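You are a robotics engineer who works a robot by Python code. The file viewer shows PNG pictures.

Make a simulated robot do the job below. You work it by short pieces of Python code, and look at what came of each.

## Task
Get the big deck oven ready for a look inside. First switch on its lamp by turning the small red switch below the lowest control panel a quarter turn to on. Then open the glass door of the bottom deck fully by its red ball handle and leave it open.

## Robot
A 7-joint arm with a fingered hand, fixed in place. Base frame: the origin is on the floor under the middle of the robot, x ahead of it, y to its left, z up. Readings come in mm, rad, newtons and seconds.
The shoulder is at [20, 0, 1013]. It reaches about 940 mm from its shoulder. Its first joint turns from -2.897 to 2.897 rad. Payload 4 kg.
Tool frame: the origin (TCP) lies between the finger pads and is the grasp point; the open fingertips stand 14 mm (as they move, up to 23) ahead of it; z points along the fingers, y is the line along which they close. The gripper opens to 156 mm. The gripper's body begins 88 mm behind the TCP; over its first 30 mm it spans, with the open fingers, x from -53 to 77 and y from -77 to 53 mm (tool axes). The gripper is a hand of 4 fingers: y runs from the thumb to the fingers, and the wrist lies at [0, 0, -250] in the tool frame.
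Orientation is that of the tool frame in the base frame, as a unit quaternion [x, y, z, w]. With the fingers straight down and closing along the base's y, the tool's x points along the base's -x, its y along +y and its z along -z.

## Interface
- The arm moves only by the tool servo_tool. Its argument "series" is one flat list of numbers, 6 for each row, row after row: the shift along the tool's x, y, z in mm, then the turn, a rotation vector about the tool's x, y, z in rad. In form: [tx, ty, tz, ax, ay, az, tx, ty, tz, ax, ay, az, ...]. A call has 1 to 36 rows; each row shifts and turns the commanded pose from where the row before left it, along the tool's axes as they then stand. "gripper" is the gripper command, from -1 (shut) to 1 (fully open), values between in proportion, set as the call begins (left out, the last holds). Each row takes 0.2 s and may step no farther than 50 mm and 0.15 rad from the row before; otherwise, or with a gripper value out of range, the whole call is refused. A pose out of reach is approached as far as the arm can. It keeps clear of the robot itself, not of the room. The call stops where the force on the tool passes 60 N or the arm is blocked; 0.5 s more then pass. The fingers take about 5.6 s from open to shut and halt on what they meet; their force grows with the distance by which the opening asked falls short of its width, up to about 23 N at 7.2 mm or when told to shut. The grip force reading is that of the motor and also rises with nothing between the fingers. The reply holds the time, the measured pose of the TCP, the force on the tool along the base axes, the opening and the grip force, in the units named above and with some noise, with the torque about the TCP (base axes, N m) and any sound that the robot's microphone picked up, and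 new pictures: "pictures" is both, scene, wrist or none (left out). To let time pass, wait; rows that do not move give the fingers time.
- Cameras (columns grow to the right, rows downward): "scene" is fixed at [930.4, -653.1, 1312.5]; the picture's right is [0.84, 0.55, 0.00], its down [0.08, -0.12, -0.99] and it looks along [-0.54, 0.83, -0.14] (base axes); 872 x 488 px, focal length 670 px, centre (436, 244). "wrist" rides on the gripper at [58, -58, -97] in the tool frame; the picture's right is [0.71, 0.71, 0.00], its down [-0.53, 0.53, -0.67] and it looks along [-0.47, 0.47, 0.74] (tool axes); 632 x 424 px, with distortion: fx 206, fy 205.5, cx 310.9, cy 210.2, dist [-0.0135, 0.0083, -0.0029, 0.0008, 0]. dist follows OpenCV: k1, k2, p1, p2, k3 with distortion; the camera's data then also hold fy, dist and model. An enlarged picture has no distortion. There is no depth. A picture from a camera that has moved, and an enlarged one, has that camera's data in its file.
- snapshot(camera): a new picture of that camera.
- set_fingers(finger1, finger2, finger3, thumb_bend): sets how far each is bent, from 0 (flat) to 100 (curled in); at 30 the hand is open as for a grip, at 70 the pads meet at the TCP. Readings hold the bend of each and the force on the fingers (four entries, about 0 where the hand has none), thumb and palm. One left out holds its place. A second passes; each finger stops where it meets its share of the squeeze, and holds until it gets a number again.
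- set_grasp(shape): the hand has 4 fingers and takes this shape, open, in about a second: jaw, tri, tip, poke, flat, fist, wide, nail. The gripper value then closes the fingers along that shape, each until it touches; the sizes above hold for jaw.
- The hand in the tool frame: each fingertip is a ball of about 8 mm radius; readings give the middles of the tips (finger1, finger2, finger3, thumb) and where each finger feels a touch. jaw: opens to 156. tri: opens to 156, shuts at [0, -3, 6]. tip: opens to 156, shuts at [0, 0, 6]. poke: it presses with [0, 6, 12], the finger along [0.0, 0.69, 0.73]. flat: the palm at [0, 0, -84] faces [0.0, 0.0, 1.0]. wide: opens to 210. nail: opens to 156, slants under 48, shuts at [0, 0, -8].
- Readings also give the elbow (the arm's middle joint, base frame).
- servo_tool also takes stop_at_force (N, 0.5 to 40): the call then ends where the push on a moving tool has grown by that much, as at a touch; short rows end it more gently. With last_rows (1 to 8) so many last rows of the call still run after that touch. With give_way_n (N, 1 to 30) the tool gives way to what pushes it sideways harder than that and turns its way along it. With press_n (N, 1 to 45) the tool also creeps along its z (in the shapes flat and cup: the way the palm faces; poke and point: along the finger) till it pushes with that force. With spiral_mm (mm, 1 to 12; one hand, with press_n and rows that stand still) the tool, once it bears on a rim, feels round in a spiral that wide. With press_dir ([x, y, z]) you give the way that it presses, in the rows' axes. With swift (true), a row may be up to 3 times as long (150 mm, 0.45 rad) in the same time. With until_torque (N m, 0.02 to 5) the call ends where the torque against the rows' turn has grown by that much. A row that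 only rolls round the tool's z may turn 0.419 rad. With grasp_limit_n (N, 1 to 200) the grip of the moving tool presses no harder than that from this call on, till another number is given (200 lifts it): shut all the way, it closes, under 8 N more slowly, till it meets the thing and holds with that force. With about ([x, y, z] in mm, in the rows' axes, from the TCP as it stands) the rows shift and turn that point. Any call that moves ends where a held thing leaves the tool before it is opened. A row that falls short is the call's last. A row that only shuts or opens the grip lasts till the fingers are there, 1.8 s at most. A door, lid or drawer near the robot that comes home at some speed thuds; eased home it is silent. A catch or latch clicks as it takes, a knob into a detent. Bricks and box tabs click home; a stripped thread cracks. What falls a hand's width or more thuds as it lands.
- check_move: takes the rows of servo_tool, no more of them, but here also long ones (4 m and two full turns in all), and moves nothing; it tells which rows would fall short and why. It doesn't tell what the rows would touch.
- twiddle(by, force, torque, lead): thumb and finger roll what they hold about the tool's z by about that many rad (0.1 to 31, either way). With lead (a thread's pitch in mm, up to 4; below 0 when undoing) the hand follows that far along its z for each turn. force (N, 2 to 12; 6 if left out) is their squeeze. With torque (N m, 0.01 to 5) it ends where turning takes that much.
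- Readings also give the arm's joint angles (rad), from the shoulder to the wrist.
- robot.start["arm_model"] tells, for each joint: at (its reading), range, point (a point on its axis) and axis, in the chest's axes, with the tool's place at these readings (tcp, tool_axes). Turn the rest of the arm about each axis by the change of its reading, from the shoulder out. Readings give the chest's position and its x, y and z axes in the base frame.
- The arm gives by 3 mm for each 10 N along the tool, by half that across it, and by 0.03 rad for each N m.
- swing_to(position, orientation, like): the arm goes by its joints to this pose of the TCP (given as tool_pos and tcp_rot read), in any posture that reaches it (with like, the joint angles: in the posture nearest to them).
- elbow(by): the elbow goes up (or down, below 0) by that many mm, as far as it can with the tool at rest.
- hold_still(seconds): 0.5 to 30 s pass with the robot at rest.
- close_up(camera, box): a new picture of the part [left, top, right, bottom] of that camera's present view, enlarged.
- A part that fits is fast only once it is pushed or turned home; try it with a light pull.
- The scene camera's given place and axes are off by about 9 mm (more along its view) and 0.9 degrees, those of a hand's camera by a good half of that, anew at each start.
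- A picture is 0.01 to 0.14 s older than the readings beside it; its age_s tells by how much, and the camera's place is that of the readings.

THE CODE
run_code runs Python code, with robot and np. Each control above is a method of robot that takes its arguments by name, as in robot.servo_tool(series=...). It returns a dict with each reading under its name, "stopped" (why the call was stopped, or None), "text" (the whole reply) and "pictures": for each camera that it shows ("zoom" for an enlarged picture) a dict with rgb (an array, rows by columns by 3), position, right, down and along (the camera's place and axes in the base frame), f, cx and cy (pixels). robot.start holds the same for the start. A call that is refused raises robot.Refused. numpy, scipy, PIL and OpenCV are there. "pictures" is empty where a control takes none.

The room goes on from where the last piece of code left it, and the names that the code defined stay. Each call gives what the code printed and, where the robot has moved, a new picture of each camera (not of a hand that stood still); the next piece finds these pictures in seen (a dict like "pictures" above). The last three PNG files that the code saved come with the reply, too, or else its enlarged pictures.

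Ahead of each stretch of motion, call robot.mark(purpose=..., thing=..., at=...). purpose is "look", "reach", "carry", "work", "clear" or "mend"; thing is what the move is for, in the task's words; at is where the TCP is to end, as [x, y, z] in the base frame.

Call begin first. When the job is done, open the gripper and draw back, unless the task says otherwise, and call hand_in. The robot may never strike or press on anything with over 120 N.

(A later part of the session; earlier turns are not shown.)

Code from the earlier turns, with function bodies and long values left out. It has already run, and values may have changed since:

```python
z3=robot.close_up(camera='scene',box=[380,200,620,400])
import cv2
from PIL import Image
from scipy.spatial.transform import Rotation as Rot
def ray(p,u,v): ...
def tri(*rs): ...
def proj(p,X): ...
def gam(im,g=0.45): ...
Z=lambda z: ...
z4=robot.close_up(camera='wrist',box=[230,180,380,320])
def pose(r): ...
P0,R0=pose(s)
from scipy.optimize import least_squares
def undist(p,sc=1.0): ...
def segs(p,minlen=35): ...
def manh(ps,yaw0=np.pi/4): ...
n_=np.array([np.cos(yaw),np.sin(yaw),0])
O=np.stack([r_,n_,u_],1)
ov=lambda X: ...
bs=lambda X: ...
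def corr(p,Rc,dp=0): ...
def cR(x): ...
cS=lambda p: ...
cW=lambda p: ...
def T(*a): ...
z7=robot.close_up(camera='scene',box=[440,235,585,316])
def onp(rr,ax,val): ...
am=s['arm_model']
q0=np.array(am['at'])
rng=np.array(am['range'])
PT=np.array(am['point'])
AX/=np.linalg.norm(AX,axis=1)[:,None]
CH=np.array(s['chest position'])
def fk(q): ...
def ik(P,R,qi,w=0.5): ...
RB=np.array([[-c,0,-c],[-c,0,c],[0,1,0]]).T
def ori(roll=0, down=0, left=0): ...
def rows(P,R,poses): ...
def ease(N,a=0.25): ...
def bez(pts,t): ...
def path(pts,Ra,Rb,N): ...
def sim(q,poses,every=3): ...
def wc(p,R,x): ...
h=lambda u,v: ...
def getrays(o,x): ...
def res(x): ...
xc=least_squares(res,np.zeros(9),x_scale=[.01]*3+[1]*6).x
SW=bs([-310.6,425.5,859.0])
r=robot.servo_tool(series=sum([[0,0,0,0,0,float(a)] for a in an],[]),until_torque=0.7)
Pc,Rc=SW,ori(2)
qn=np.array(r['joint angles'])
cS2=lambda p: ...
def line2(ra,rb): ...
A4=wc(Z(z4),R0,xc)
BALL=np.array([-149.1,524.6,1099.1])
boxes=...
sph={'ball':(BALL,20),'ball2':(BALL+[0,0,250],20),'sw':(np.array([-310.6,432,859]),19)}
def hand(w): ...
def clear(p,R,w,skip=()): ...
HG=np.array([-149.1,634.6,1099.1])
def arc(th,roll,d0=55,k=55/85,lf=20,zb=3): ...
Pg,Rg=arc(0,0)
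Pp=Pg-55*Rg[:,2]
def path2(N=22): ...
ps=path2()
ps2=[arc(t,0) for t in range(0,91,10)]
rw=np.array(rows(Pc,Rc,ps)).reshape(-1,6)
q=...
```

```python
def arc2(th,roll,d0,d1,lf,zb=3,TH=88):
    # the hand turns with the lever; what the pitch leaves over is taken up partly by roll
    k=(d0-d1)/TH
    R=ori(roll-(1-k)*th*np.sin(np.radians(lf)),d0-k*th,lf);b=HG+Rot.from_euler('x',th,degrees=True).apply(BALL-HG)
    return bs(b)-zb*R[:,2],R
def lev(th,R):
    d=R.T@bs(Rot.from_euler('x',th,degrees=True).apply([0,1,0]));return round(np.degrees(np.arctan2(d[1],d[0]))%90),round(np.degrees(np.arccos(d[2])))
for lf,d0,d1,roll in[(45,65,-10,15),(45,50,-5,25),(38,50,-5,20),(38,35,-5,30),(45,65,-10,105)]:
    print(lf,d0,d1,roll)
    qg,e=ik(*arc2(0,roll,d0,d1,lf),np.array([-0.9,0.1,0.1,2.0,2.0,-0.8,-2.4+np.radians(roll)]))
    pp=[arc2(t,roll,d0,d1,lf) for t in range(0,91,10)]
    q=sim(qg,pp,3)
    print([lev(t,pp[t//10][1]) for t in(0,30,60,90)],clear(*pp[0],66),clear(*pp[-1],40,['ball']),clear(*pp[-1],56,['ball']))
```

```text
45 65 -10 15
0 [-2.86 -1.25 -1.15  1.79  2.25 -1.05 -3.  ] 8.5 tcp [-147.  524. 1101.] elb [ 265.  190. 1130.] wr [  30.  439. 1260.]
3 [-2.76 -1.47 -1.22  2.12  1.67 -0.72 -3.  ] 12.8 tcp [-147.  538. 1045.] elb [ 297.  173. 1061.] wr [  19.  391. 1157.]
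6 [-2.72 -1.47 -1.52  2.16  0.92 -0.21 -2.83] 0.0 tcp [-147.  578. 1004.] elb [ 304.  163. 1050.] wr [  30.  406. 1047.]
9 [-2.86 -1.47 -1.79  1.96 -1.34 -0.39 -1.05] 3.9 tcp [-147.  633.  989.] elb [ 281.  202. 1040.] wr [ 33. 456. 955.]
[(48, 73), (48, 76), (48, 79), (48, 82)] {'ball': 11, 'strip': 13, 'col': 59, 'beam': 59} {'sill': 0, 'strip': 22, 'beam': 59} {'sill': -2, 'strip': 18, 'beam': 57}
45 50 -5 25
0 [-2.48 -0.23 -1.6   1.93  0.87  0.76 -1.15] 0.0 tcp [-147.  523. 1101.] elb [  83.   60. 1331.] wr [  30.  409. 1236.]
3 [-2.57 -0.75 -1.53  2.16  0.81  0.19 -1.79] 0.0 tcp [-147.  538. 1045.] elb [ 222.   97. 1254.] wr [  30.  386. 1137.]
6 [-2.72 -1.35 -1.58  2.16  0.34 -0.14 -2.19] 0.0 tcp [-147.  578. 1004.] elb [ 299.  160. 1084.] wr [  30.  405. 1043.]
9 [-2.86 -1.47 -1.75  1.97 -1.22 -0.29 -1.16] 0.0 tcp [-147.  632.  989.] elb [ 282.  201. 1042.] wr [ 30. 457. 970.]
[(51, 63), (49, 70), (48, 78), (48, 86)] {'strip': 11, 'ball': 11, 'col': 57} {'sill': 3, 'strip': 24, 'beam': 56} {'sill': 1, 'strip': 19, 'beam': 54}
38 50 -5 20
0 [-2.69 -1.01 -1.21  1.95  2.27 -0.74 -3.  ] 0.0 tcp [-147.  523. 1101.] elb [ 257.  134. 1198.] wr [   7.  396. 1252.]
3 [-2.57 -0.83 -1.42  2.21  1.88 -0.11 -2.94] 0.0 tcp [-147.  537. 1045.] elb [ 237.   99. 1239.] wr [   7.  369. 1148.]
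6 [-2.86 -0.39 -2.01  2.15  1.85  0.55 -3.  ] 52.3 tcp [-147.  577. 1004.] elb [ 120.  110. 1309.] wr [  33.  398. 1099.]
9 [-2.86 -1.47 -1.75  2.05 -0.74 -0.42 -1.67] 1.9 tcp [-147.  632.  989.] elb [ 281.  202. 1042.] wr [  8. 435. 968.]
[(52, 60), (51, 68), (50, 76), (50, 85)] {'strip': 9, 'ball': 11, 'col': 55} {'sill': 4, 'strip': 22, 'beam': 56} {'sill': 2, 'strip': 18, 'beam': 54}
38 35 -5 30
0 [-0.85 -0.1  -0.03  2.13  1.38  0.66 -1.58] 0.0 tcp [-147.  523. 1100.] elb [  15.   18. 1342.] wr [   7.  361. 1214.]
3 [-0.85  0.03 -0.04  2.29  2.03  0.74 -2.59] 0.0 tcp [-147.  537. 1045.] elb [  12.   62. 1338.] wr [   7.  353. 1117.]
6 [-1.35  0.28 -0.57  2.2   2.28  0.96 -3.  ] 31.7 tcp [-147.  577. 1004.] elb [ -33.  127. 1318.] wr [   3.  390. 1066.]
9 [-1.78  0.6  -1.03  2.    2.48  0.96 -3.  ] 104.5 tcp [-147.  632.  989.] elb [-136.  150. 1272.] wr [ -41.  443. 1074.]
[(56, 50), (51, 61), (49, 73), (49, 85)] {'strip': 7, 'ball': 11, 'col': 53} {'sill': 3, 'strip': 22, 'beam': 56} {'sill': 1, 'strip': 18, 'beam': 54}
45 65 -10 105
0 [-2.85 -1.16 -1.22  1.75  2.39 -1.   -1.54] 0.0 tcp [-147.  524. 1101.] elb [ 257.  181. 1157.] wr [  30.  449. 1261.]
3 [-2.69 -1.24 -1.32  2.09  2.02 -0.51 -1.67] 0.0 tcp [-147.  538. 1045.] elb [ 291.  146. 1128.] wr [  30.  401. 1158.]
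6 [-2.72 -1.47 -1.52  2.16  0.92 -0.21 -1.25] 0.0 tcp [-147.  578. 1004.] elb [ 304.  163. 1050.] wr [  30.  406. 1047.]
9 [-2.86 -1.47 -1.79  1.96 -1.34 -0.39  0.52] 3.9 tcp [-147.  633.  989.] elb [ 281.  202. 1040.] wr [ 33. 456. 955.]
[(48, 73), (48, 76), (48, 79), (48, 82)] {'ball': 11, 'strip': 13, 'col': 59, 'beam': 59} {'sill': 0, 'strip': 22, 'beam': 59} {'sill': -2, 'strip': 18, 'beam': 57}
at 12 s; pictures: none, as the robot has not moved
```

```python
ck=robot.check_move(series=rows(Pc,Rc,ps[:5]));print({k:v for k,v in ck.items() if k!='pictures'})
def rv(a,t):
    K=np.array([[0,-a[2],a[1]],[a[2],0,-a[0]],[-a[1],a[0],0]]);return np.eye(3)+np.sin(t)*K+(1-np.cos(t))*K@K
TA=Rot.from_matrix(np.array(am['tool_axes']).T).as_matrix();TC=np.array(am['tcp'])
def fkj(q):
    R=np.eye(3);t=np.zeros(3);pts=[];axs=[]
    for i in range(7):
        pts.append(R@PT[i]+t+CH);axs.append(R@AX[i]);Ri=rv(AX[i],q[i]-q0[i]);t=R@(PT[i]-Ri@PT[i])+t;R=R@Ri
    p=R@TC+t+CH;pts=np.array(pts);axs=np.array(axs)
    return p,R@TA,pts,np.r_[np.cross(axs,p-pts).T/1000,axs.T]
WJ=np.array([1,1,1,1,4,4,4.])
def ik(P,R,q,w=None):
    q=np.array(q,float)
    for it in range(60):
        p,Rq,_,J=fkj(q);e=np.r_[(P-p)/1000,Rot.from_matrix(R@Rq.T).as_rotvec()]
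        if np.linalg.norm(e)<1e-4:break
        dq=(WJ*J).T@np.linalg.solve((WJ*J)@J.T+1e-4*np.eye(6),e);dq*=min(1,0.06/np.abs(dq).max())
        q=np.clip(q+dq,rng[:,0],rng[:,1])
    return q,np.linalg.norm(e)*1000
q=sim(q0,path([P0,bs([-215,275,1020]),bs([-311,285,862]),bs([-311,380,861])],R0,ori(-90),22),100)
q=sim([-1.501, 0.873, 0.398, 2.152, 0.932, -1.728, -2.655],[(SW,ori(a)) for a in range(-88,3,10)],100)
for lf,d0,d1,roll in[(20,60,-5,10),(20,50,-5,12),(16,60,-5,8),(20,60,-5,190)]:
    print(lf,d0,d1,roll)
    qg,e=ik(*arc2(0,roll,d0,d1,lf),np.array([0.1,0.7,1.6,1.9,2.0,-0.8,-2.8+np.radians(roll)]))
    pp=[arc2(t,roll,d0,d1,lf) for t in range(0,91,10)]
    q=sim(qg,pp,3)
    print([lev(t,pp[t//10][1]) for t in(0,30,60,90)],clear(*pp[0],66),clear(*pp[-1],40,['ball']),clear(*pp[-1],56,['ball']))
```

```text
{'stopped': None, 'text': 'every row is in reach\nfingertips at the last pose, as now bent (base frame): [[22.0, 525.0, 818.0], [66.0, 485.0, 888.0], [117.0, 435.0, 946.0], [75.0, 474.0, 874.0]]', 'every row is in reach': '', 'fingertips at the last pose, as now bent (base frame)': [[22.0, 525.0, 818.0], [66.0, 485.0, 888.0], [117.0, 435.0, 946.0], [75.0, 474.0, 874.0]]}
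0 [-0.08  0.68  1.98  1.39  2.46 -1.97 -2.87] 0.0 tcp [-157.  361. 1194.] elb [ 114.  182. 1277.] wr [-159.  360. 1445.]
21 [-1.28  1.02  0.72  2.21  0.81 -2.01 -2.78] 0.1 tcp [-311.  380.  861.] elb [-145.  260. 1160.] wr [-311.  130.  861.]
0 [-1.5   0.87  0.4   2.15  0.93 -1.73 -2.62] 0.1 tcp [-311.  425.  859.] elb [-174.  210. 1197.] wr [-311.  175.  859.]
9 [-1.42  0.9   0.48  2.15  0.88 -1.78 -1.09] 0.0 tcp [-311.  425.  859.] elb [-163.  227. 1190.] wr [-311.  175.  859.]
20 60 -5 10
0 [ 0.32  0.73  1.86  1.78  2.32 -1.   -3.  ] 0.0 tcp [-148.  523. 1102.] elb [ 186.  139. 1263.] wr [ -62.  406. 1305.]
3 [ 0.51  0.67  1.84  2.17  1.65 -0.48 -2.53] 0.0 tcp [-148.  537. 1046.] elb [ 190.  101. 1276.] wr [ -62.  351. 1190.]
6 [ 0.27  0.88  1.51  2.31  0.35 -0.71 -1.73] 0.1 tcp [-148.  577. 1005.] elb [ 216.  168. 1221.] wr [ -62.  350. 1068.]
9 [ 0.06  1.14  1.21  2.15 -0.34 -1.   -1.64] 0.0 tcp [-148.  632.  989.] elb [ 218.  239. 1137.] wr [-62. 398. 962.]
[(46, 62), (46, 69), (45, 77), (45, 84)] {'strip': 5, 'ball': 11, 'col': 51} {'sill': 10, 'strip': 16} {'sill': 5, 'strip': 12, 'col': 58, 'beam': 58}
20 50 -5 12
0 [ 0.44  0.73  1.95  1.94  2.15 -0.82 -2.86] 0.0 tcp [-148.  523. 1101.] elb [ 198.  115. 1265.] wr [ -62.  372. 1281.]
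3 [ 0.53  0.66  1.84  2.26  1.26 -0.45 -2.18] 0.0 tcp [-148.  537. 1046.] elb [ 192.   96. 1277.] wr [ -62.  336. 1168.]
6 [ 0.26  0.89  1.48  2.32  0.25 -0.77 -1.69] 0.0 tcp [-148.  577. 1004.] elb [ 218.  174. 1215.] wr [ -62.  347. 1055.]
9 [ 0.05  1.13  1.2   2.15 -0.33 -1.   -1.65] 0.0 tcp [-148.  632.  989.] elb [ 215.  239. 1141.] wr [-62. 398. 963.]
[(49, 53), (47, 63), (47, 74), (47, 84)] {'strip': 4, 'ball': 11, 'col': 50} {'sill': 10, 'strip': 17} {'sill': 6, 'strip': 13, 'beam': 57, 'col': 59}
16 60 -5 8
0 [ 0.28  0.7   1.85  1.76  2.28 -1.04 -2.98] 0.0 tcp [-148.  523. 1102.] elb [ 174.  141. 1271.] wr [ -79.  403. 1310.]
3 [ 0.47  0.64  1.85  2.17  1.61 -0.56 -2.48] 0.1 tcp [-148.  537. 1046.] elb [ 180.  104. 1282.] wr [ -79.  347. 1193.]
6 [ 0.22  0.79  1.49  2.31  0.42 -0.78 -1.71] 0.0 tcp [-148.  577. 1005.] elb [ 193.  170. 1240.] wr [ -79.  345. 1070.]
9 [-0.02  1.07  1.16  2.16 -0.25 -1.11 -1.62] 0.1 tcp [-148.  632.  989.] elb [ 195.  247. 1156.] wr [-79. 393. 962.]
[(46, 61), (46, 69), (45, 76), (45, 84)] {'strip': 4, 'ball': 11, 'col': 50} {'sill': 10, 'strip': 15} {'sill': 5, 'strip': 10, 'col': 56, 'beam': 58}
20 60 -5 190
0 [ 0.32  0.73  1.86  1.78  2.32 -1.    0.15] 0.0 tcp [-148.  523. 1102.] elb [ 186.  139. 1263.] wr [ -62.  406. 1305.]
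3 [ 0.51  0.67  1.84  2.17  1.65 -0.48  0.61] 0.0 tcp [-148.  537. 1046.] elb [ 190.  101. 1276.] wr [ -62.  351. 1190.]
6 [ 0.28  0.88  1.51  2.31  0.35 -0.71  1.41] 0.1 tcp [-148.  577. 1005.] elb [ 216.  168. 1221.] wr [ -62.  350. 1068.]
9 [ 0.06  1.14  1.21  2.15 -0.34 -1.    1.5 ] 0.0 tcp [-148.  632.  989.] elb [ 218.  239. 1137.] wr [-62. 398. 962.]
[(46, 62), (46, 69), (45, 77), (45, 84)] {'strip': 5, 'ball': 11, 'col': 51, 'beam': 55} {'sill': 10, 'strip': 16} {'sill': 5, 'strip': 12, 'col': 58, 'beam': 58}
at 12 s; pictures: scene, wrist
```

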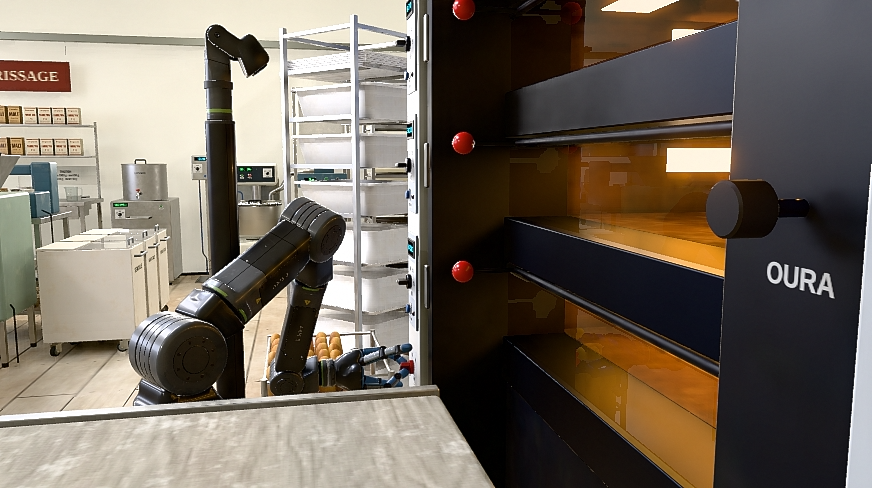

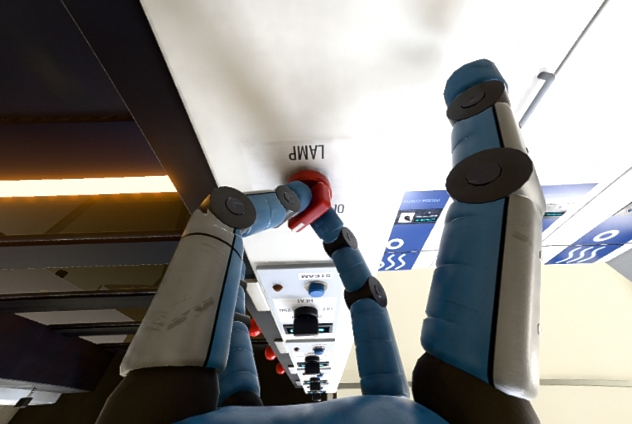

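```python
AP=(12,50,-5,22)
Pg,Rg=arc2(0,*AP);Pp=Pg-55*Rg[:,2]
qp,e=ik(Pp,Rg,np.array([0.45,0.85,2.0,1.93,2.1,-0.95,-2.85]));print(qp,e)
qb,e=ik(SW-55*n_,Rc,qn);print(qb)
for t in np.linspace(0,1,11):
    q=qb+(qp-qb)*t;p,R,pts,_=fkj(q);print(round(t,1),ov(p).round(),ov(R[:,2]).round(2),'elb',ov(pts[3]).round(),clear(p,R,100))
# optimise a joint path
N=22;tt=ease(N,0.2)
def Q(x):
    cp=[qn,qn+(qb-qn)*1.6]+list(x.reshape(3,7))+[qp]
    return [bez(cp,t) for t in tt]
def cl_all(p,R,w):
    H=hand(w);X=ov(p+H[:,:3]@R.T);o=[]
    for k,(a,b) in boxes.items(): o.append(np.linalg.norm(np.maximum(0,np.maximum(np.array(a)-X,X-np.array(b))),axis=1)+np.minimum(0,np.maximum(np.array(a)-X,X-np.array(b)).max(1))-H[:,3])
    for k,(cc,rr) in sph.items(): o.append(np.linalg.norm(X-cc,axis=1)-rr-H[:,3])
    return np.min(o,0)
def f(x):
    qs=Q(x);out=[];pl=Pc;ql=qn
    for i,q in enumerate(qs):
        p,R,pts,_=fkj(q)
        out+=[np.maximum(0,min(32,14+5*i)-cl_all(p,R,max(68,156-i*5.5)))*2,(p-pl),(q-ql)*150,np.maximum(0,np.maximum(rng[:,0]+.12-q,q-rng[:,1]+.12))*500];pl=p;ql=q
    return np.concatenate(out)
x0=np.concatenate([qb+(qp-qb)*t for t in(.25,.5,.75)])
xo=least_squares(f,x0,max_nfev=25).x
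qs=Q(xo);ps=[fkj(q)[:2] for q in qs];ps[-1]=(Pp,Rg)
for i,q in enumerate(qs): p,R,pts,_=fkj(q);print(i,q.round(2),ov(p).round(),'elb',ov(pts[3]).round(),cl_all(p,R,max(68,156-i*5.5)).min().round())
ps2=[arc2(t,*AP) for t in range(0,91,10)]
q=sim(qn,ps+ps2,3)
print(robot.check_move(series=rows(Pc,Rc,ps+ps2))['text'])
```

```text
[ 0.522  0.873  2.138  1.954  2.131 -0.985 -2.871] 0.09201192508853742
[-1.459  0.929  0.57   2.221  0.965 -1.908 -1.058]
0.0 [-311.  370.  859.] [ 0.  1. -0.] elb [-175.  221. 1184.] {'sw': 51}
0.1 [-277.  394.  843.] [ 0.17  0.97 -0.19] elb [-134.  249. 1188.] {'sw': -1, 'col': 29, 'strip': 54}
0.2 [-248.  409.  833.] [ 0.3   0.88 -0.37] elb [ -87.  269. 1193.] {'sw': -12, 'col': 2, 'strip': 35}
0.3 [-227.  420.  831.] [ 0.36  0.76 -0.54] elb [ -38.  280. 1199.] {'col': -10, 'sw': 5, 'strip': 8}
0.4 [-212.  429.  840.] [ 0.35  0.63 -0.69] elb [  12.  281. 1204.] {'col': -13, 'strip': -10, 'sw': 26}
0.5 [-202.  440.  860.] [ 0.28  0.52 -0.81] elb [  62.  272. 1210.] {'col': -14, 'strip': -13, 'sw': 31, 'heat': 33, 'steam': 42}
0.6 [-193.  453.  894.] [ 0.16  0.45 -0.88] elb [ 109.  254. 1216.] {'strip': -14, 'col': 0, 'heat': 22, 'sw': 38, 'steam': 42}
0.7 [-182.  467.  940.] [ 0.01  0.43 -0.9 ] elb [ 151.  227. 1222.] {'strip': -14, 'col': 9, 'heat': 37, 'ball': 53, 'steam': 59}
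0.8 [-168.  480.  998.] [-0.14  0.45 -0.88] elb [ 187.  192. 1228.] {'strip': -13, 'col': 17, 'ball': 20, 'heat': 50}
0.9 [-150.  489. 1065.] [-0.27  0.51 -0.82] elb [ 215.  151. 1233.] {'strip': -3, 'ball': -1, 'col': 36}
1.0 [-127.  490. 1140.] [-0.37  0.6  -0.71] elb [ 235.  105. 1239.] {'strip': 15, 'ball': 48}
0 [-1.4   0.91  0.51  2.16  0.86 -1.8  -1.11] [-310.  424.  861.] elb [-159.  232. 1188.] 13.0
1 [-1.4   0.91  0.53  2.17  0.88 -1.82 -1.11] [-310.  416.  861.] elb [-160.  231. 1188.] 21.0
2 [-1.38  0.91  0.57  2.19  0.92 -1.84 -1.12] [-306.  405.  862.] elb [-156.  232. 1190.] 29.0
3 [-1.32  0.89  0.66  2.21  0.97 -1.85 -1.18] [-298.  395.  865.] elb [-144.  237. 1195.] 35.0
4 [-1.21  0.87  0.81  2.25  1.06 -1.84 -1.29] [-284.  386.  874.] elb [-120.  245. 1205.] 35.0
5 [-1.09  0.84  0.96  2.27  1.14 -1.83 -1.41] [-270.  381.  886.] elb [ -90.  251. 1216.] 30.0
6 [-0.95  0.81  1.11  2.29  1.22 -1.8  -1.54] [-256.  378.  901.] elb [ -59.  253. 1227.] 32.0
7 [-0.82  0.78  1.25  2.3   1.3  -1.77 -1.67] [-243.  376.  916.] elb [ -28.  251. 1237.] 32.0
8 [-0.69  0.76  1.38  2.31  1.38 -1.74 -1.78] [-231.  375.  930.] elb [  -0.  246. 1245.] 32.0
9 [-0.58  0.75  1.5   2.31  1.45 -1.71 -1.89] [-220.  375.  943.] elb [  25.  240. 1251.] 32.0
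10 [-0.46  0.74  1.6   2.3   1.52 -1.69 -1.98] [-210.  375.  957.] elb [  49.  233. 1255.] 32.0
11 [-0.35  0.74  1.7   2.29  1.58 -1.67 -2.06] [-199.  377.  971.] elb [  72.  225. 1258.] 30.0
12 [-0.24  0.75  1.8   2.27  1.64 -1.65 -2.14] [-188.  380.  986.] elb [  95.  216. 1259.] 31.0
13 [-0.12  0.76  1.9   2.24  1.7  -1.63 -2.21] [-175.  384. 1003.] elb [ 119.  205. 1259.] 36.0
14 [-0.    0.77  1.99  2.22  1.76 -1.6  -2.29] [-162.  390. 1022.] elb [ 144.  191. 1257.] 31.0
15 [ 0.13  0.79  2.08  2.18  1.82 -1.55 -2.38] [-148.  397. 1042.] elb [ 169.  173. 1255.] 31.0
16 [ 0.26  0.81  2.16  2.14  1.89 -1.48 -2.48] [-137.  407. 1064.] elb [ 191.  152. 1253.] 31.0
17 [ 0.38  0.84  2.2   2.09  1.96 -1.36 -2.6 ] [-130.  423. 1088.] elb [ 211.  130. 1249.] 30.0
18 [ 0.46  0.85  2.2   2.04  2.03 -1.23 -2.71] [-128.  444. 1109.] elb [ 223.  115. 1245.] 29.0
19 [ 0.5   0.86  2.18  1.99  2.09 -1.1  -2.8 ] [-128.  466. 1126.] elb [ 230.  108. 1242.] 28.0
20 [ 0.52  0.87  2.15  1.96  2.12 -1.02 -2.85] [-128.  483. 1137.] elb [ 234.  105. 1239.] 27.0
21 [ 0.52  0.87  2.14  1.95  2.13 -0.99 -2.87] [-127.  490. 1140.] elb [ 235.  105. 1239.] 27.0
0 [-1.4   0.91  0.51  2.16  0.86 -1.8  -1.1 ] 0.0 tcp [-310.  424.  861.] elb [-159.  232. 1188.] wr [-310.  174.  859.]
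3 [-1.41  0.85  0.58  2.21  1.03 -1.78 -1.14] 0.0 tcp [-298.  395.  865.] elb [-156.  218. 1206.] wr [-314.  145.  884.]
6 [-1.31  0.52  0.7   2.29  1.42 -1.49 -1.46] 0.0 tcp [-256.  378.  901.] elb [-100.  165. 1282.] wr [-312.  148.  984.]
9 [-1.17  0.18  0.73  2.31  1.78 -1.16 -1.91] 0.0 tcp [-220.  375.  943.] elb [ -41.   84. 1329.] wr [-290.  174. 1076.]
12 [-1.07 -0.08  0.65  2.27  2.16 -0.96 -2.38] 0.0 tcp [-188.  380.  986.] elb [  -9.   12. 1341.] wr [-256.  209. 1155.]
15 [-0.97 -0.27  0.46  2.18  2.62 -0.85 -2.92] 0.0 tcp [-148.  397. 1042.] elb [   7.  -43. 1337.] wr [-189.  251. 1241.]
18 [-1.53 -0.32 -0.33  2.05  2.86 -0.77 -3.  ] 316.0 tcp [-128.  444. 1109.] elb [  70.  -30. 1334.] wr [ -83.  302. 1310.]
21 [-2.48 -0.71 -1.01  1.95  2.35 -0.85 -3.  ] 1.1 tcp [-127.  490. 1140.] elb [ 207.   69. 1273.] wr [ -34.  341. 1318.]
24 [-2.48 -0.54 -1.22  2.18  1.93 -0.33 -2.69] 0.1 tcp [-148.  529. 1063.] elb [ 164.   67. 1300.] wr [ -54.  345. 1204.]
27 [-2.77 -0.73 -1.57  2.33  0.39 -0.57 -1.61] 0.0 tcp [-148.  561. 1016.] elb [ 199.  135. 1256.] wr [ -54.  341. 1090.]
30 [-2.86 -1.47 -1.68  2.23 -0.12 -0.83 -2.15] 65.9 tcp [-148.  613.  991.] elb [ 281.  202. 1044.] wr [-33. 383. 992.]
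31 [-2.86 -1.47 -1.75  2.16 -0.35 -0.84 -2.05] 116.2 tcp [-148.  632.  989.] elb [ 281.  202. 1042.] wr [-15. 403. 967.]
every row is in reach
fingertips at the last pose, as now bent (base frame): [[288.0, 586.0, 920.0], [336.0, 558.0, 994.0], [396.0, 526.0, 1057.0], [350.0, 555.0, 981.0]]
at 12 s; pictures: scene, wrist
```

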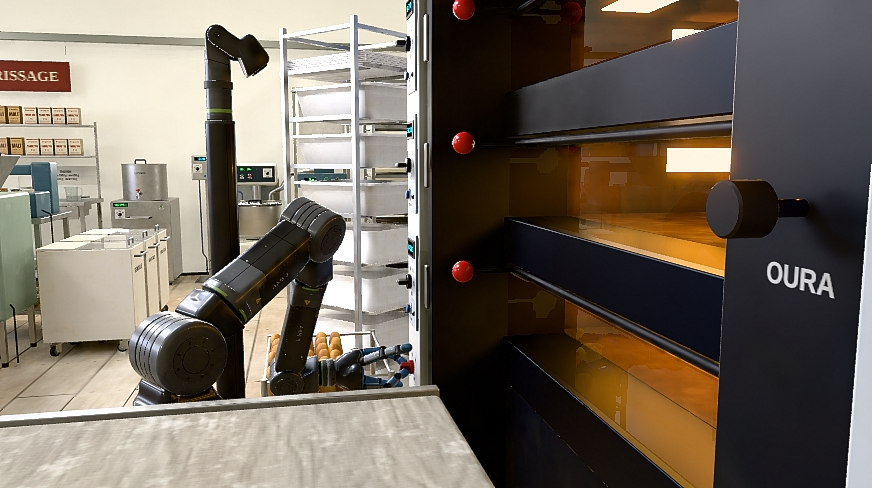

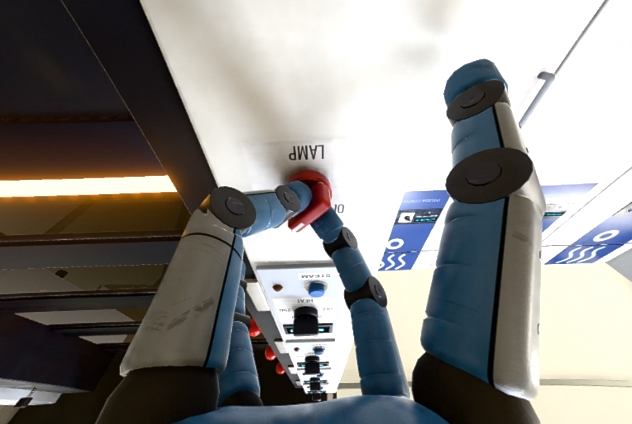

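```python
WJ=np.ones(7)
q=sim(qn,ps+ps2,2)
rw=np.array(rows(Pc,Rc,ps)).reshape(-1,6);print(np.linalg.norm(rw[:,:3],axis=1).round(),np.linalg.norm(rw[:,3:],axis=1).round(2))
for p,R in ps[::3]: print(Rot.from_matrix(O.T@R@RB.T).as_euler('XZY',degrees=True).round())
rg=np.random.default_rng(0)
for k in range(8):
    dp=rg.normal(0,6,3);dr=rg.normal(0,0.04,3)
    pq=[(p+dp*min(1,i/8),Rot.from_rotvec(dr*min(1,i/8)).as_matrix()@R) for i,(p,R) in enumerate(ps+ps2)]
    print(robot.check_move(series=rows(Pc,Rc,pq))['text'].split('\n')[0])
for a in (-10,-20,-30,-45,-60):
    pq=ps+[(Pp,Rg@Rot.from_euler('z',a,degrees=True).as_matrix())]
    print(a,robot.check_move(series=rows(Pc,Rc,pq))['text'].split('\n')[0])
```

```text
0 [-1.4   0.91  0.51  2.16  0.86 -1.8  -1.11] 0.0 tcp [-310.  424.  861.] elb [-159.  232. 1188.] wr [-310.  174.  859.]
2 [-1.4   0.9   0.55  2.19  0.93 -1.82 -1.11] 0.0 tcp [-306.  405.  862.] elb [-159.  228. 1192.] wr [-312.  155.  868.]
4 [-1.34  0.78  0.67  2.25  1.14 -1.74 -1.23] 0.0 tcp [-284.  386.  874.] elb [-137.  216. 1224.] wr [-316.  141.  914.]
6 [-1.19  0.58  0.83  2.29  1.38 -1.56 -1.47] 0.1 tcp [-256.  378.  901.] elb [ -90.  187. 1272.] wr [-312.  148.  984.]
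8 [-1.01  0.36  0.97  2.31  1.61 -1.35 -1.75] 0.0 tcp [-231.  375.  930.] elb [ -45.  139. 1311.] wr [-299.  165. 1048.]
10 [-0.82  0.13  1.05  2.3   1.87 -1.13 -2.05] 0.0 tcp [-210.  375.  957.] elb [ -20.   73. 1335.] wr [-281.  185. 1103.]
12 [-0.72 -0.11  0.98  2.27  2.21 -0.92 -2.41] 0.0 tcp [-188.  380.  986.] elb [ -18.    0. 1340.] wr [-256.  209. 1155.]
14 [-0.76 -0.26  0.74  2.22  2.54 -0.84 -2.79] 0.1 tcp [-162.  390. 1022.] elb [ -13.  -42. 1336.] wr [-216.  236. 1212.]
16 [-1.31 -0.29  0.06  2.14  2.65 -0.87 -3.  ] 15.2 tcp [-137.  407. 1064.] elb [  39.  -36. 1337.] wr [-156.  266. 1270.]
18 [-2.23 -0.5  -0.81  2.04  2.47 -0.91 -3.  ] 0.1 tcp [-128.  444. 1109.] elb [ 151.   23. 1312.] wr [ -84.  304. 1311.]
20 [-2.46 -0.69 -1.    1.96  2.36 -0.86 -3.  ] 0.1 tcp [-128.  483. 1137.] elb [ 202.   63. 1278.] wr [ -40.  336. 1318.]
22 [-2.62 -0.65 -1.21  1.94  2.32 -0.72 -2.98] 0.1 tcp [-148.  523. 1101.] elb [ 184.   96. 1282.] wr [ -54.  374. 1279.]
24 [-2.42 -0.46 -1.21  2.18  2.07 -0.27 -2.79] 0.0 tcp [-148.  529. 1063.] elb [ 145.   57. 1311.] wr [ -54.  345. 1204.]
26 [-1.66 -0.02 -0.66  2.31  2.58  0.36 -3.  ] 205.1 tcp [-148.  548. 1030.] elb [  11.   46. 1340.] wr [ -54.  338. 1128.]
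28 [-2.17  0.57 -1.3   2.32  2.72  0.92 -3.  ] 0.1 tcp [-148.  577. 1004.] elb [-161.   84. 1282.] wr [ -54.  350. 1055.]
30 [-2.06  0.93 -1.23  2.26  2.86  0.96 -3.  ] 329.0 tcp [-148.  613.  991.] elb [-232.  128. 1199.] wr [-49. 370. 994.]
31 [-2.04  1.09 -1.24  2.24  2.86  0.96 -3.  ] 520.6 tcp [-148.  632.  989.] elb [-254.  141. 1153.] wr [-39. 376. 973.]
[ 3.  8. 11. 14. 18. 19. 20. 20. 19. 17. 17. 18. 19. 22. 24. 26. 27. 29.
 30. 28. 20.  8.] [0.01 0.01 0.03 0.07 0.11 0.12 0.11 0.1  0.09 0.08 0.07 0.06 0.06 0.06
 0.07 0.08 0.1  0.13 0.14 0.12 0.08 0.03]
[0. 0. 2.]
[-4. -4. -0.]
[-20. -13.  -6.]
[-34. -16.  -9.]
[-45. -16.  -6.]
[-54.  -9.   2.]
[-55.  10.   7.]
[-50.  22.  12.]
every row is in reach
every row is in reach
every row is in reach
every row is in reach
every row is in reach
every row is in reach
every row is in reach
every row is in reach
-10 every row is in reach
-20 every row is in reach
-30 would fall short: row 23 (row 23: joint 7 at its end (1 is at the shoulder); short by 1.0 mm and 0.209 rad; another posture of the arm reaches the last pose)
-45 would fall short: row 23 (row 23: joint 7 at its end (1 is at the shoulder); short by 1.0 mm and 0.454 rad; another posture of the arm reaches the last pose)
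-60 would fall short: row 23 (row 23: joint 7 at its end (1 is at the shoulder); short by 0.0 mm and 0.733 rad; another posture of the arm reaches the last pose)
at 12 s; pictures: scene, wrist
```

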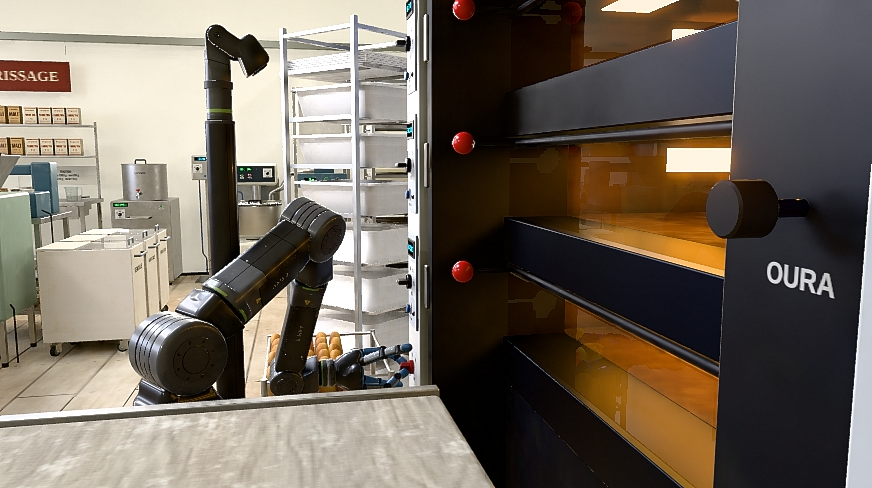

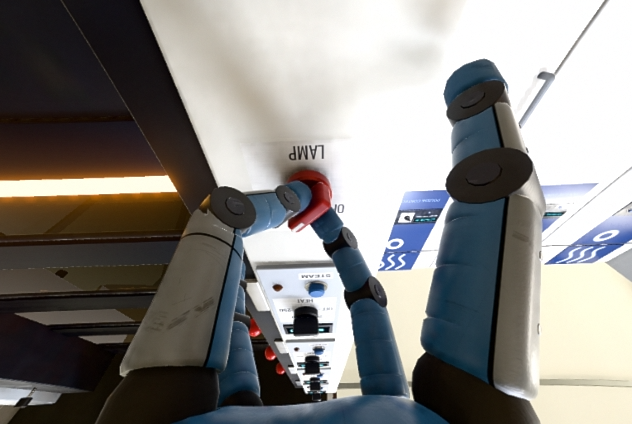

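```python
L=lambda X:[float(a) for a in X]
robot.mark(purpose='clear',thing='small red switch',at=L(SW))
r=robot.set_grasp(shape='jaw');print(r['gripper_width'],r['ft_force'],ov(pose(r)[0]),r['fingertips'])
assert r['gripper_width']>25
robot.mark(purpose='reach',thing='red ball handle of the bottom deck',at=L(Pg))
r=robot.servo_tool(series=rows(Pc,Rc,ps),gripper=-0.18,pictures='both')
print(r['text']);Pc,Rc=ps[-1]
P2,R2=pose(r);print(ov(P2),ov(Pc),np.degrees(Rot.from_matrix(Rc.T@R2).as_rotvec()))
W2=r['pictures']['wrist']
zd=robot.close_up(camera='wrist',box=[220,100,400,260]);ze=robot.close_up(camera='scene',box=[400,205,545,300])
```

```text
148.2 [-0.4, -0.5, -0.5] [-309.963  425.681  858.6  ] [[86.1, -0.8, 5.2], [0.5, 78.0, 8.9], [-85.2, -0.1, 6.4], [0.1, -81.6, 9.4]]
clock: 18.6
tool_pos: [254.5, 437.4, 1140.0]
tcp_rot: [0.031, 0.925, 0.373, 0.071]
ft_force: [-0.7, -1.0, 0.1]
ft_torque: [0.01, 0.01, -0.03]
gripper_width: 64.8
grasp_force: 0.1
shape: jaw
bend: [54.0, 54.0, 54.0, 53.0]
finger forces: [0.1, 0.0, 0.0, 0.0, 0.0, 0.0]
fingertips: [[38.9, -0.1, 6.2], [0.1, 40.3, 6.2], [-40.1, -0.3, 6.1], [-0.3, -39.4, 6.6]]
joint angles: [0.312, 1.129, 2.206, 1.95, 1.852, -1.248, -2.742]
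elbow: [299.1, -55.9, 1170.0]
joints allow a turn about the tool's z of: [6.283, -0.175]
chest position: [-0.3, 0.2, 1014.0]
chest axes: [[1.0, 0.0, 0.0], [0.0, 1.0, 0.0], [0.0, 0.0, 1.0]]
[-126.766  489.918 1140.   ] [-127.373  490.033 1140.295] [ 0.146 -0.083  0.19 ]
at 19 s; pictures: scene, wrist, 059_zoom.png, 060_zoom.png
```

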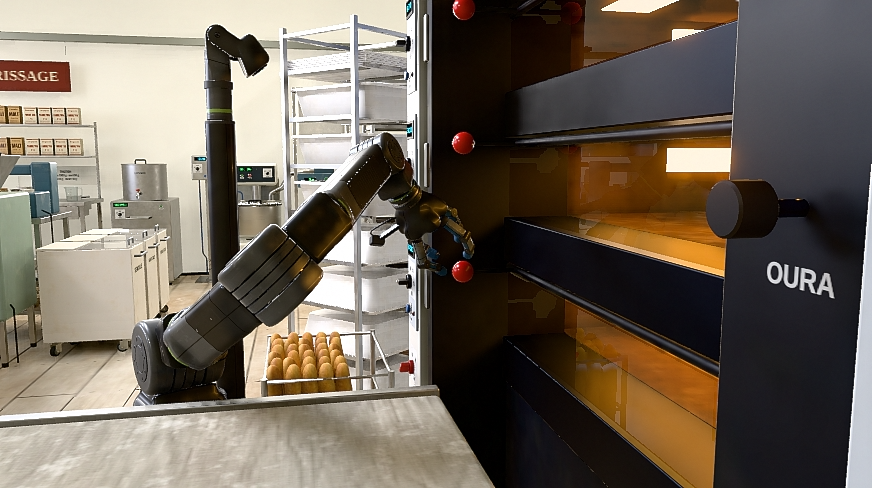

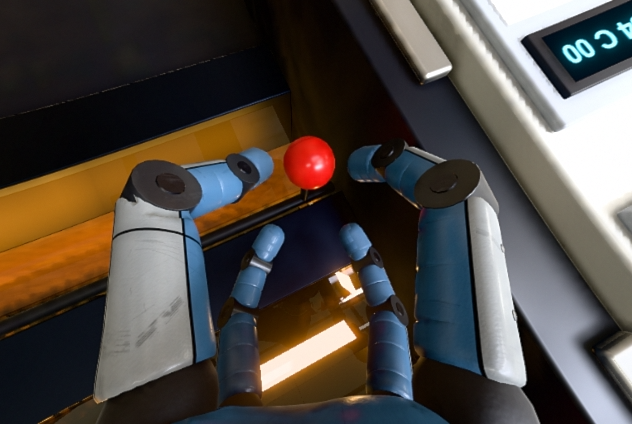

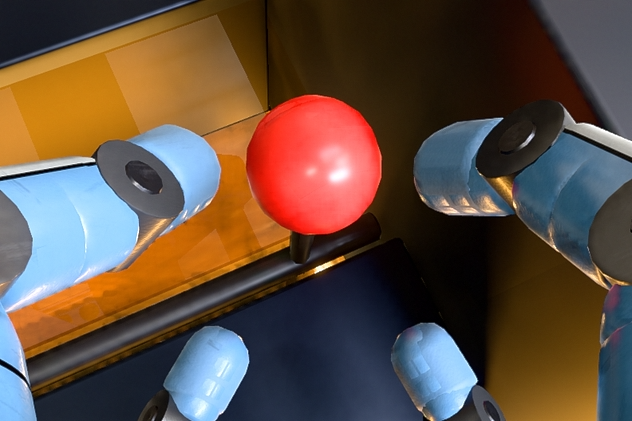

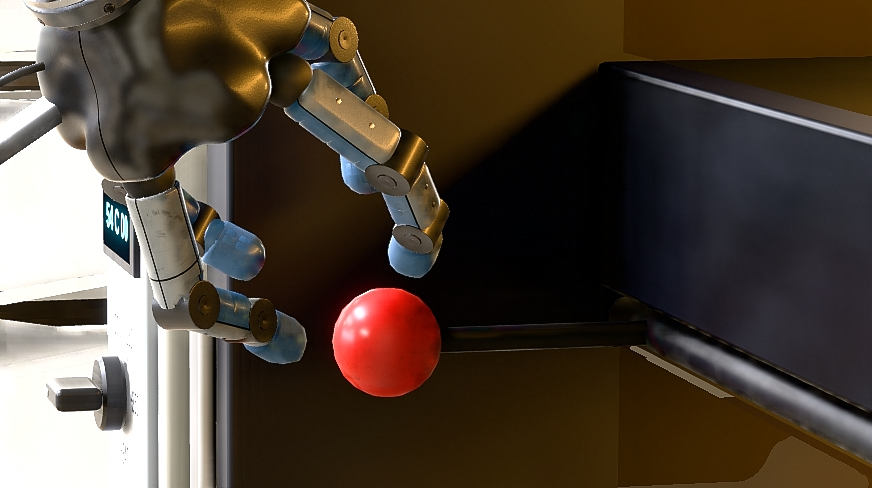

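```python
def ballray(p,box=None):
    im=p['rgb'].astype(int);m=((im[...,0]>90)&(im[...,0]>2.2*im[...,1])&(im[...,1]<im[...,2]+25)).astype(np.uint8)
    cs=cv2.findContours(m,cv2.RETR_EXTERNAL,cv2.CHAIN_APPROX_NONE)[0];cn=max(cs,key=cv2.contourArea)[:,0].astype(float)
    D=np.array([ray(p,*a)[1] for a in cn]);d0=D.mean(0)
    x=least_squares(lambda x:np.arccos(np.clip(D@(x[:3]/np.linalg.norm(x[:3])),-1,1))-x[3],np.r_[d0,np.arccos(np.linalg.norm(d0))],loss='cauchy',f_scale=1/p['f']).x
    return (np.array(p['position']),x[:3]/np.linalg.norm(x[:3])),x[3]
Ad=wc(Z(zd),R2,xc)
bb=[ballray(p) for p in(Ad,A4,cS2(Z(ze)))]
X,e=tri(*[b[0] for b in bb]);print(ov(X),e,[np.linalg.norm(X-b[0][0])*np.sin(b[1]) for b in bb])
print('wrist only',T(bb[0][0],bb[1][0]))
print('rod',line2(ray(Ad,150,326),ray(A4,250,310)),line2(ray(Ad,372,226),ray(A4,380,309)))
print('junction',T(ray(Ad,300,256),ray(A4,323,306),ray(cS2(Z(ze)),645,333)))
print('rod end',T(ray(Ad,372,226),ray(A4,391,309),ray(cS2(Z(ze)),625,312)))
print('beam corner',T(ray(Ad,400,238),ray(A4,407,322)))
print('sill corner',T(ray(wc(W2,R2,xc),290,90),ray(A4,383,128),ray(cS2(Z(z3)),457,346)))
qn=np.array(r['joint angles'])
q=sim(qn,ps2,1)
Image.fromarray(gam(Z(zd)['rgb'],0.5)).resize((1264,842),Image.LANCZOS).save('a.png')
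zf=robot.close_up(camera='scene',box=[370,330,450,400]);Image.fromarray(Z(zf)['rgb']).save('b.png')
```

```text
[-149.307  524.444 1099.335] [1.1751146573704594, 0.4329563583504189, 1.1799926240239489] [np.float64(21.14749459200687), np.float64(20.986743055951397), np.float64(20.339559100772323)]
wrist only (array([-149.031,  521.779, 1101.516]), array([0.1, 0.1]))
rod [ 623.616 1104.968] [ 630.354 1101.893]
junction (array([-148.779,  628.157, 1100.221]), array([1.5, 0.3, 1.8]))
rod end (array([-190.951,  633.374, 1100.527]), array([0.7, 0.1, 0.6]))
beam corner (array([-198.435,  622.965, 1114.69 ]), array([0.4, 0.4]))
sill corner (array([-199.601,  637.484,  937.353]), array([2.2, 2.2, 1.4]))
0 [ 0.24  1.13  2.07  1.94  1.76 -1.15 -2.71] 0.0 tcp [-148.  523. 1101.] elb [ 243.  191. 1168.] wr [ -54.  374. 1279.]
1 [ 0.29  1.16  2.04  2.07  1.61 -1.04 -2.66] 0.0 tcp [-148.  524. 1082.] elb [ 256.  180. 1161.] wr [ -54.  357. 1242.]
2 [ 0.33  1.17  1.98  2.18  1.43 -0.94 -2.59] 0.0 tcp [-148.  529. 1063.] elb [ 265.  172. 1155.] wr [ -54.  345. 1204.]
3 [ 0.35  1.19  1.91  2.26  1.19 -0.87 -2.49] 0.0 tcp [-148.  537. 1046.] elb [ 270.  170. 1146.] wr [ -54.  339. 1166.]
4 [ 0.34  1.24  1.82  2.31  0.92 -0.84 -2.39] 0.0 tcp [-148.  548. 1030.] elb [ 275.  176. 1129.] wr [ -54.  337. 1128.]
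5 [ 0.32  1.32  1.73  2.33  0.64 -0.85 -2.33] 0.0 tcp [-148.  561. 1016.] elb [ 278.  188. 1102.] wr [ -54.  341. 1090.]
6 [ 0.29  1.41  1.64  2.32  0.39 -0.86 -2.31] 0.0 tcp [-148.  577. 1004.] elb [ 279.  199. 1070.] wr [ -54.  350. 1055.]
7 [ 0.26  1.5   1.57  2.28  0.14 -0.85 -2.3 ] 0.0 tcp [-148.  594.  996.] elb [ 277.  208. 1038.] wr [ -54.  364. 1021.]
8 [ 0.23  1.59  1.51  2.23 -0.08 -0.82 -2.29] 0.0 tcp [-148.  613.  991.] elb [ 272.  216. 1006.] wr [-54. 381. 991.]
9 [ 0.2   1.68  1.48  2.15 -0.3  -0.78 -2.28] 0.0 tcp [-148.  632.  989.] elb [265. 222. 976.] wr [-54. 401. 964.]
at 19 s; pictures: a.png, b.png
```

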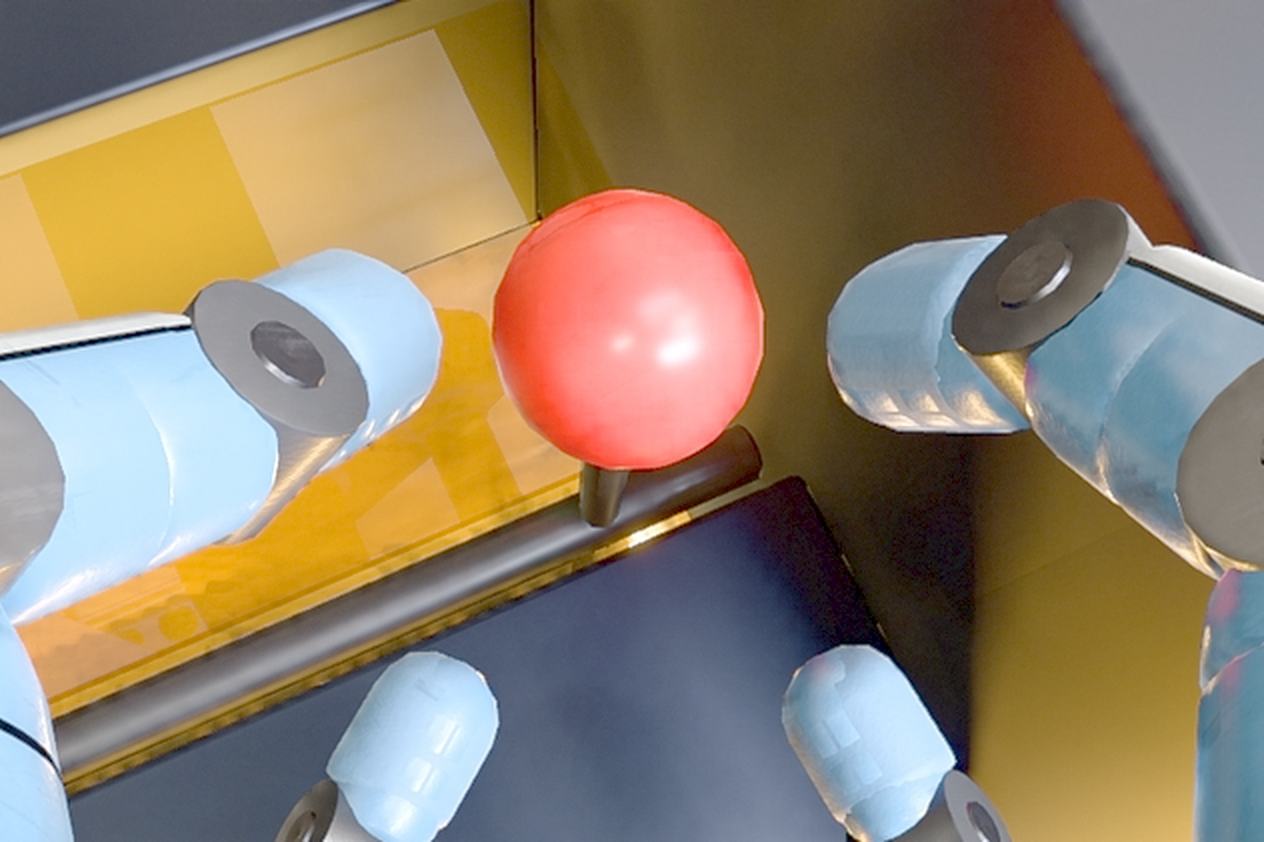

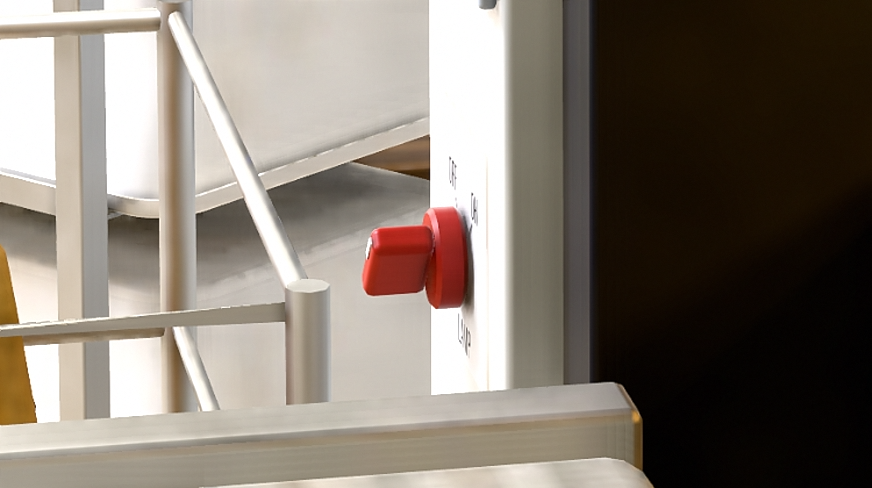

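```python
BALL=np.array([-149.2,523.3,1100.4]);HG=np.array([-149.2,633.3,1100.5])
A2=lambda t:arc2(t,*AP,zb=4)
Pg,Rg=A2(0)
ps=path([Pc,Pg-20*Rg[:,2],Pg],Rc,Rg,6)
r=robot.servo_tool(series=rows(Pc,Rc,ps),gripper=-0.27,stop_at_force=6)
print(r['stopped'],ov(pose(r)[0]),ov(Pg),r['ft_force'],r['fingertips'],r['finger forces'])
if r['stopped'] is None and np.linalg.norm(pose(r)[0]-Pg)<3:
    Pc,Rc=ps[-1]
    r=robot.servo_tool(series=[0]*6,gripper=-1,grasp_limit_n=15)
    print(r['text'],ov(pose(r)[0]),ov(r['elbow']))
robot.close_up(camera='scene',box=[400,215,545,310]);
```

```text
None [-146.967  521.278 1104.4  ] [-147.702  520.916 1103.241] [-0.2, -0.1, 0.4] [[36.2, 0.4, 6.0], [0.2, 36.0, 7.3], [-35.7, 0.7, 6.0], [-0.1, -36.6, 5.6]] [0.0, 0.0, 0.1, 0.0, 0.0, 0.0]
clock: 22.6
tool_pos: [262.6, 474.1, 1104.0]
tcp_rot: [0.032, 0.925, 0.372, 0.073]
ft_force: [0.1, 1.0, -0.6]
mean force: [-0.13, 0.15, 0.1]
ft_torque: [0.04, 0.02, -0.04]
gripper_width: 39.6
grasp_force: 11.2
shape: jaw
bend: [61.0, 62.0, 61.0, 59.0]
finger forces: [8.2, 9.0, 9.3, 0.0, 9.6, 0.0]
fingertips: [[25.9, -0.1, 6.3], [-1.2, 24.3, 6.2], [-25.2, -0.3, 5.0], [-0.3, -28.6, 7.0]]
touch: [[21.4, -0.7, 5.5], [-0.2, 18.4, 5.9], [-20.9, -1.0, 6.2], [-0.5, -22.6, 6.9]]
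joint angles: [0.239, 1.127, 2.073, 1.941, 1.772, -1.159, -2.712]
elbow: [307.0, -37.8, 1170.1]
joints allow a turn about the tool's z of: [6.283, -0.175]
chest position: [-0.3, 0.2, 1014.0]
chest axes: [[1.0, 0.0, 0.0], [0.0, 1.0, 0.0], [0.0, 0.0, 1.0]] [-146.823  521.701 1104.   ] [ 244.804  189.074 1170.1  ]
at 23 s; pictures: scene, wrist, 065_zoom.png
```

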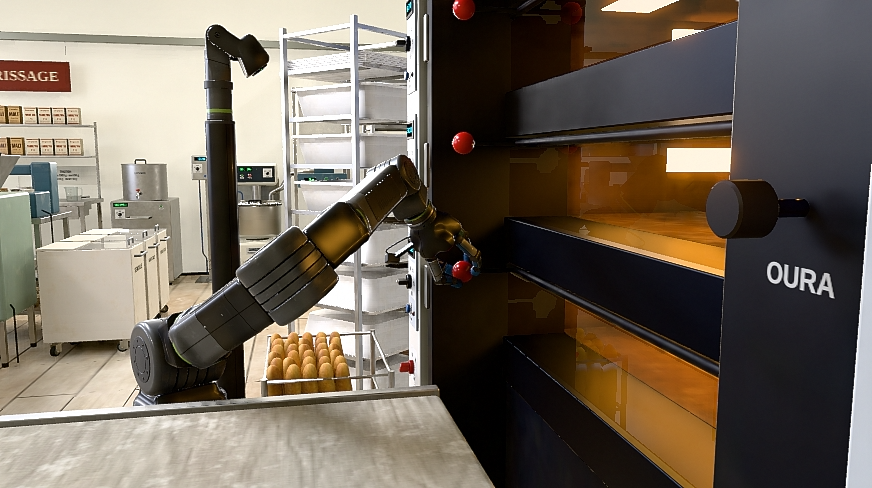

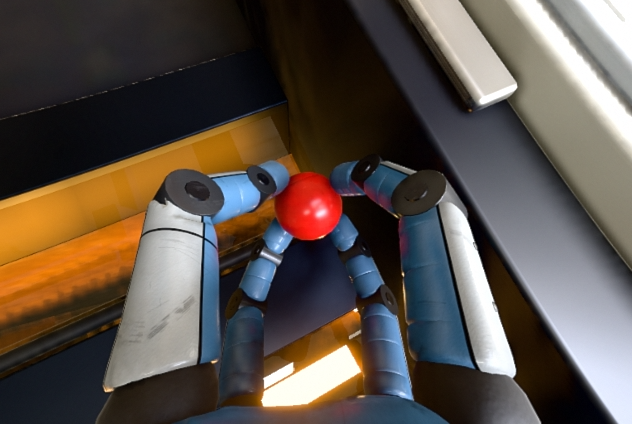

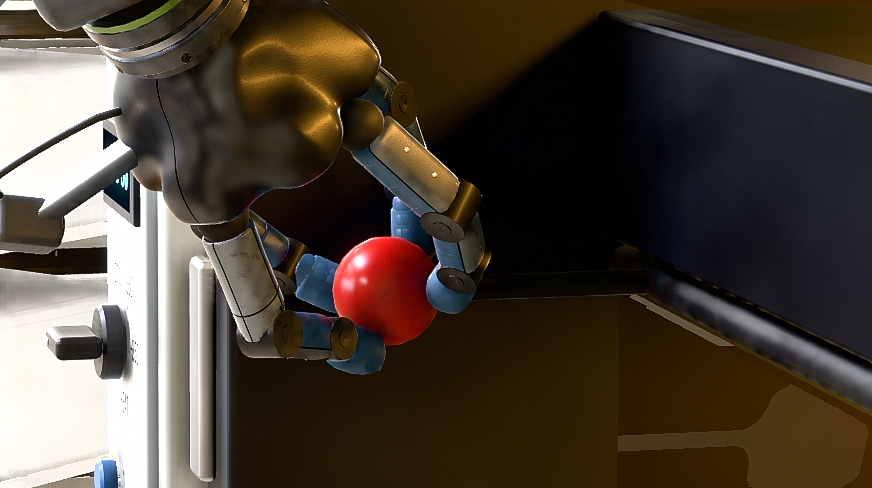

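```python
robot.mark(purpose='work',thing='glass door of the bottom deck, by its red ball handle',at=L(A2(85)[0]))
ps=[A2(t) for t in ease(16,0.12)*36]
r=robot.servo_tool(series=rows(Pc,Rc,ps),stop_at_force=28)
def st(r):
    p,R=pose(r);b=ov(p+4*R[:,2])-HG;th=np.arctan2(-b[2],-b[1]);F=ov(r['ft_force'])
    print('theta',np.degrees(th).round(1),'rad',np.hypot(b[1],b[2]).round(1),'dr',b[0].round(1),'F oven',F.round(1),'tang',(F@[0,np.sin(th),-np.cos(th)]).round(1),'radial',(F@[0,-np.cos(th),-np.sin(th)]).round(1),'tq',ov(r['ft_torque']),'elbow',ov(r['elbow']).round())
print(r['text']);st(r)
if r['stopped'] is None: Pc,Rc=ps[-1]
zg=robot.close_up(camera='scene',box=[400,235,600,365])
```

```text
clock: 26.4
tool_pos: [273.4, 485.6, 1042.4]
tcp_rot: [-0.05, 0.838, 0.496, 0.22]
ft_force: [-3.6, -5.6, 8.0]
ft_torque: [0.52, -0.12, -0.15]
gripper_width: 38.9
grasp_force: 14.9
shape: jaw
bend: [61.0, 63.0, 62.0, 60.0]
finger forces: [13.4, 17.7, 16.7, 0.0, 14.7, 0.0]
fingertips: [[25.9, -0.1, 6.3], [-0.7, 23.7, 5.6], [-24.7, 0.8, 5.9], [0.4, -28.9, 7.6]]
touch: [[21.5, -0.9, 4.2], [0.2, 18.1, 3.8], [-20.0, -0.9, 3.8], [-0.7, -23.7, 6.0]]
joint angles: [0.363, 1.204, 1.871, 2.306, 1.014, -0.845, -2.403]
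elbow: [312.3, -73.3, 1142.0]
joints allow a turn about the tool's z of: [5.934, -3.142]
chest position: [-0.4, -0.1, 1014.0]
chest axes: [[1.0, 0.0, 0.0002], [0.0, 1.0, 0.0003], [-0.0002, -0.0003, 1.0]]
theta 32.9 rad 110.1 dr 0.5 F oven [ 1.4 -6.5  8. ] tang -10.3 radial 1.1 tq [ 0.454  0.28  -0.15 ] elbow [ 274.  168. 1142.]
at 26 s; pictures: scene, wrist, 068_zoom.png
```

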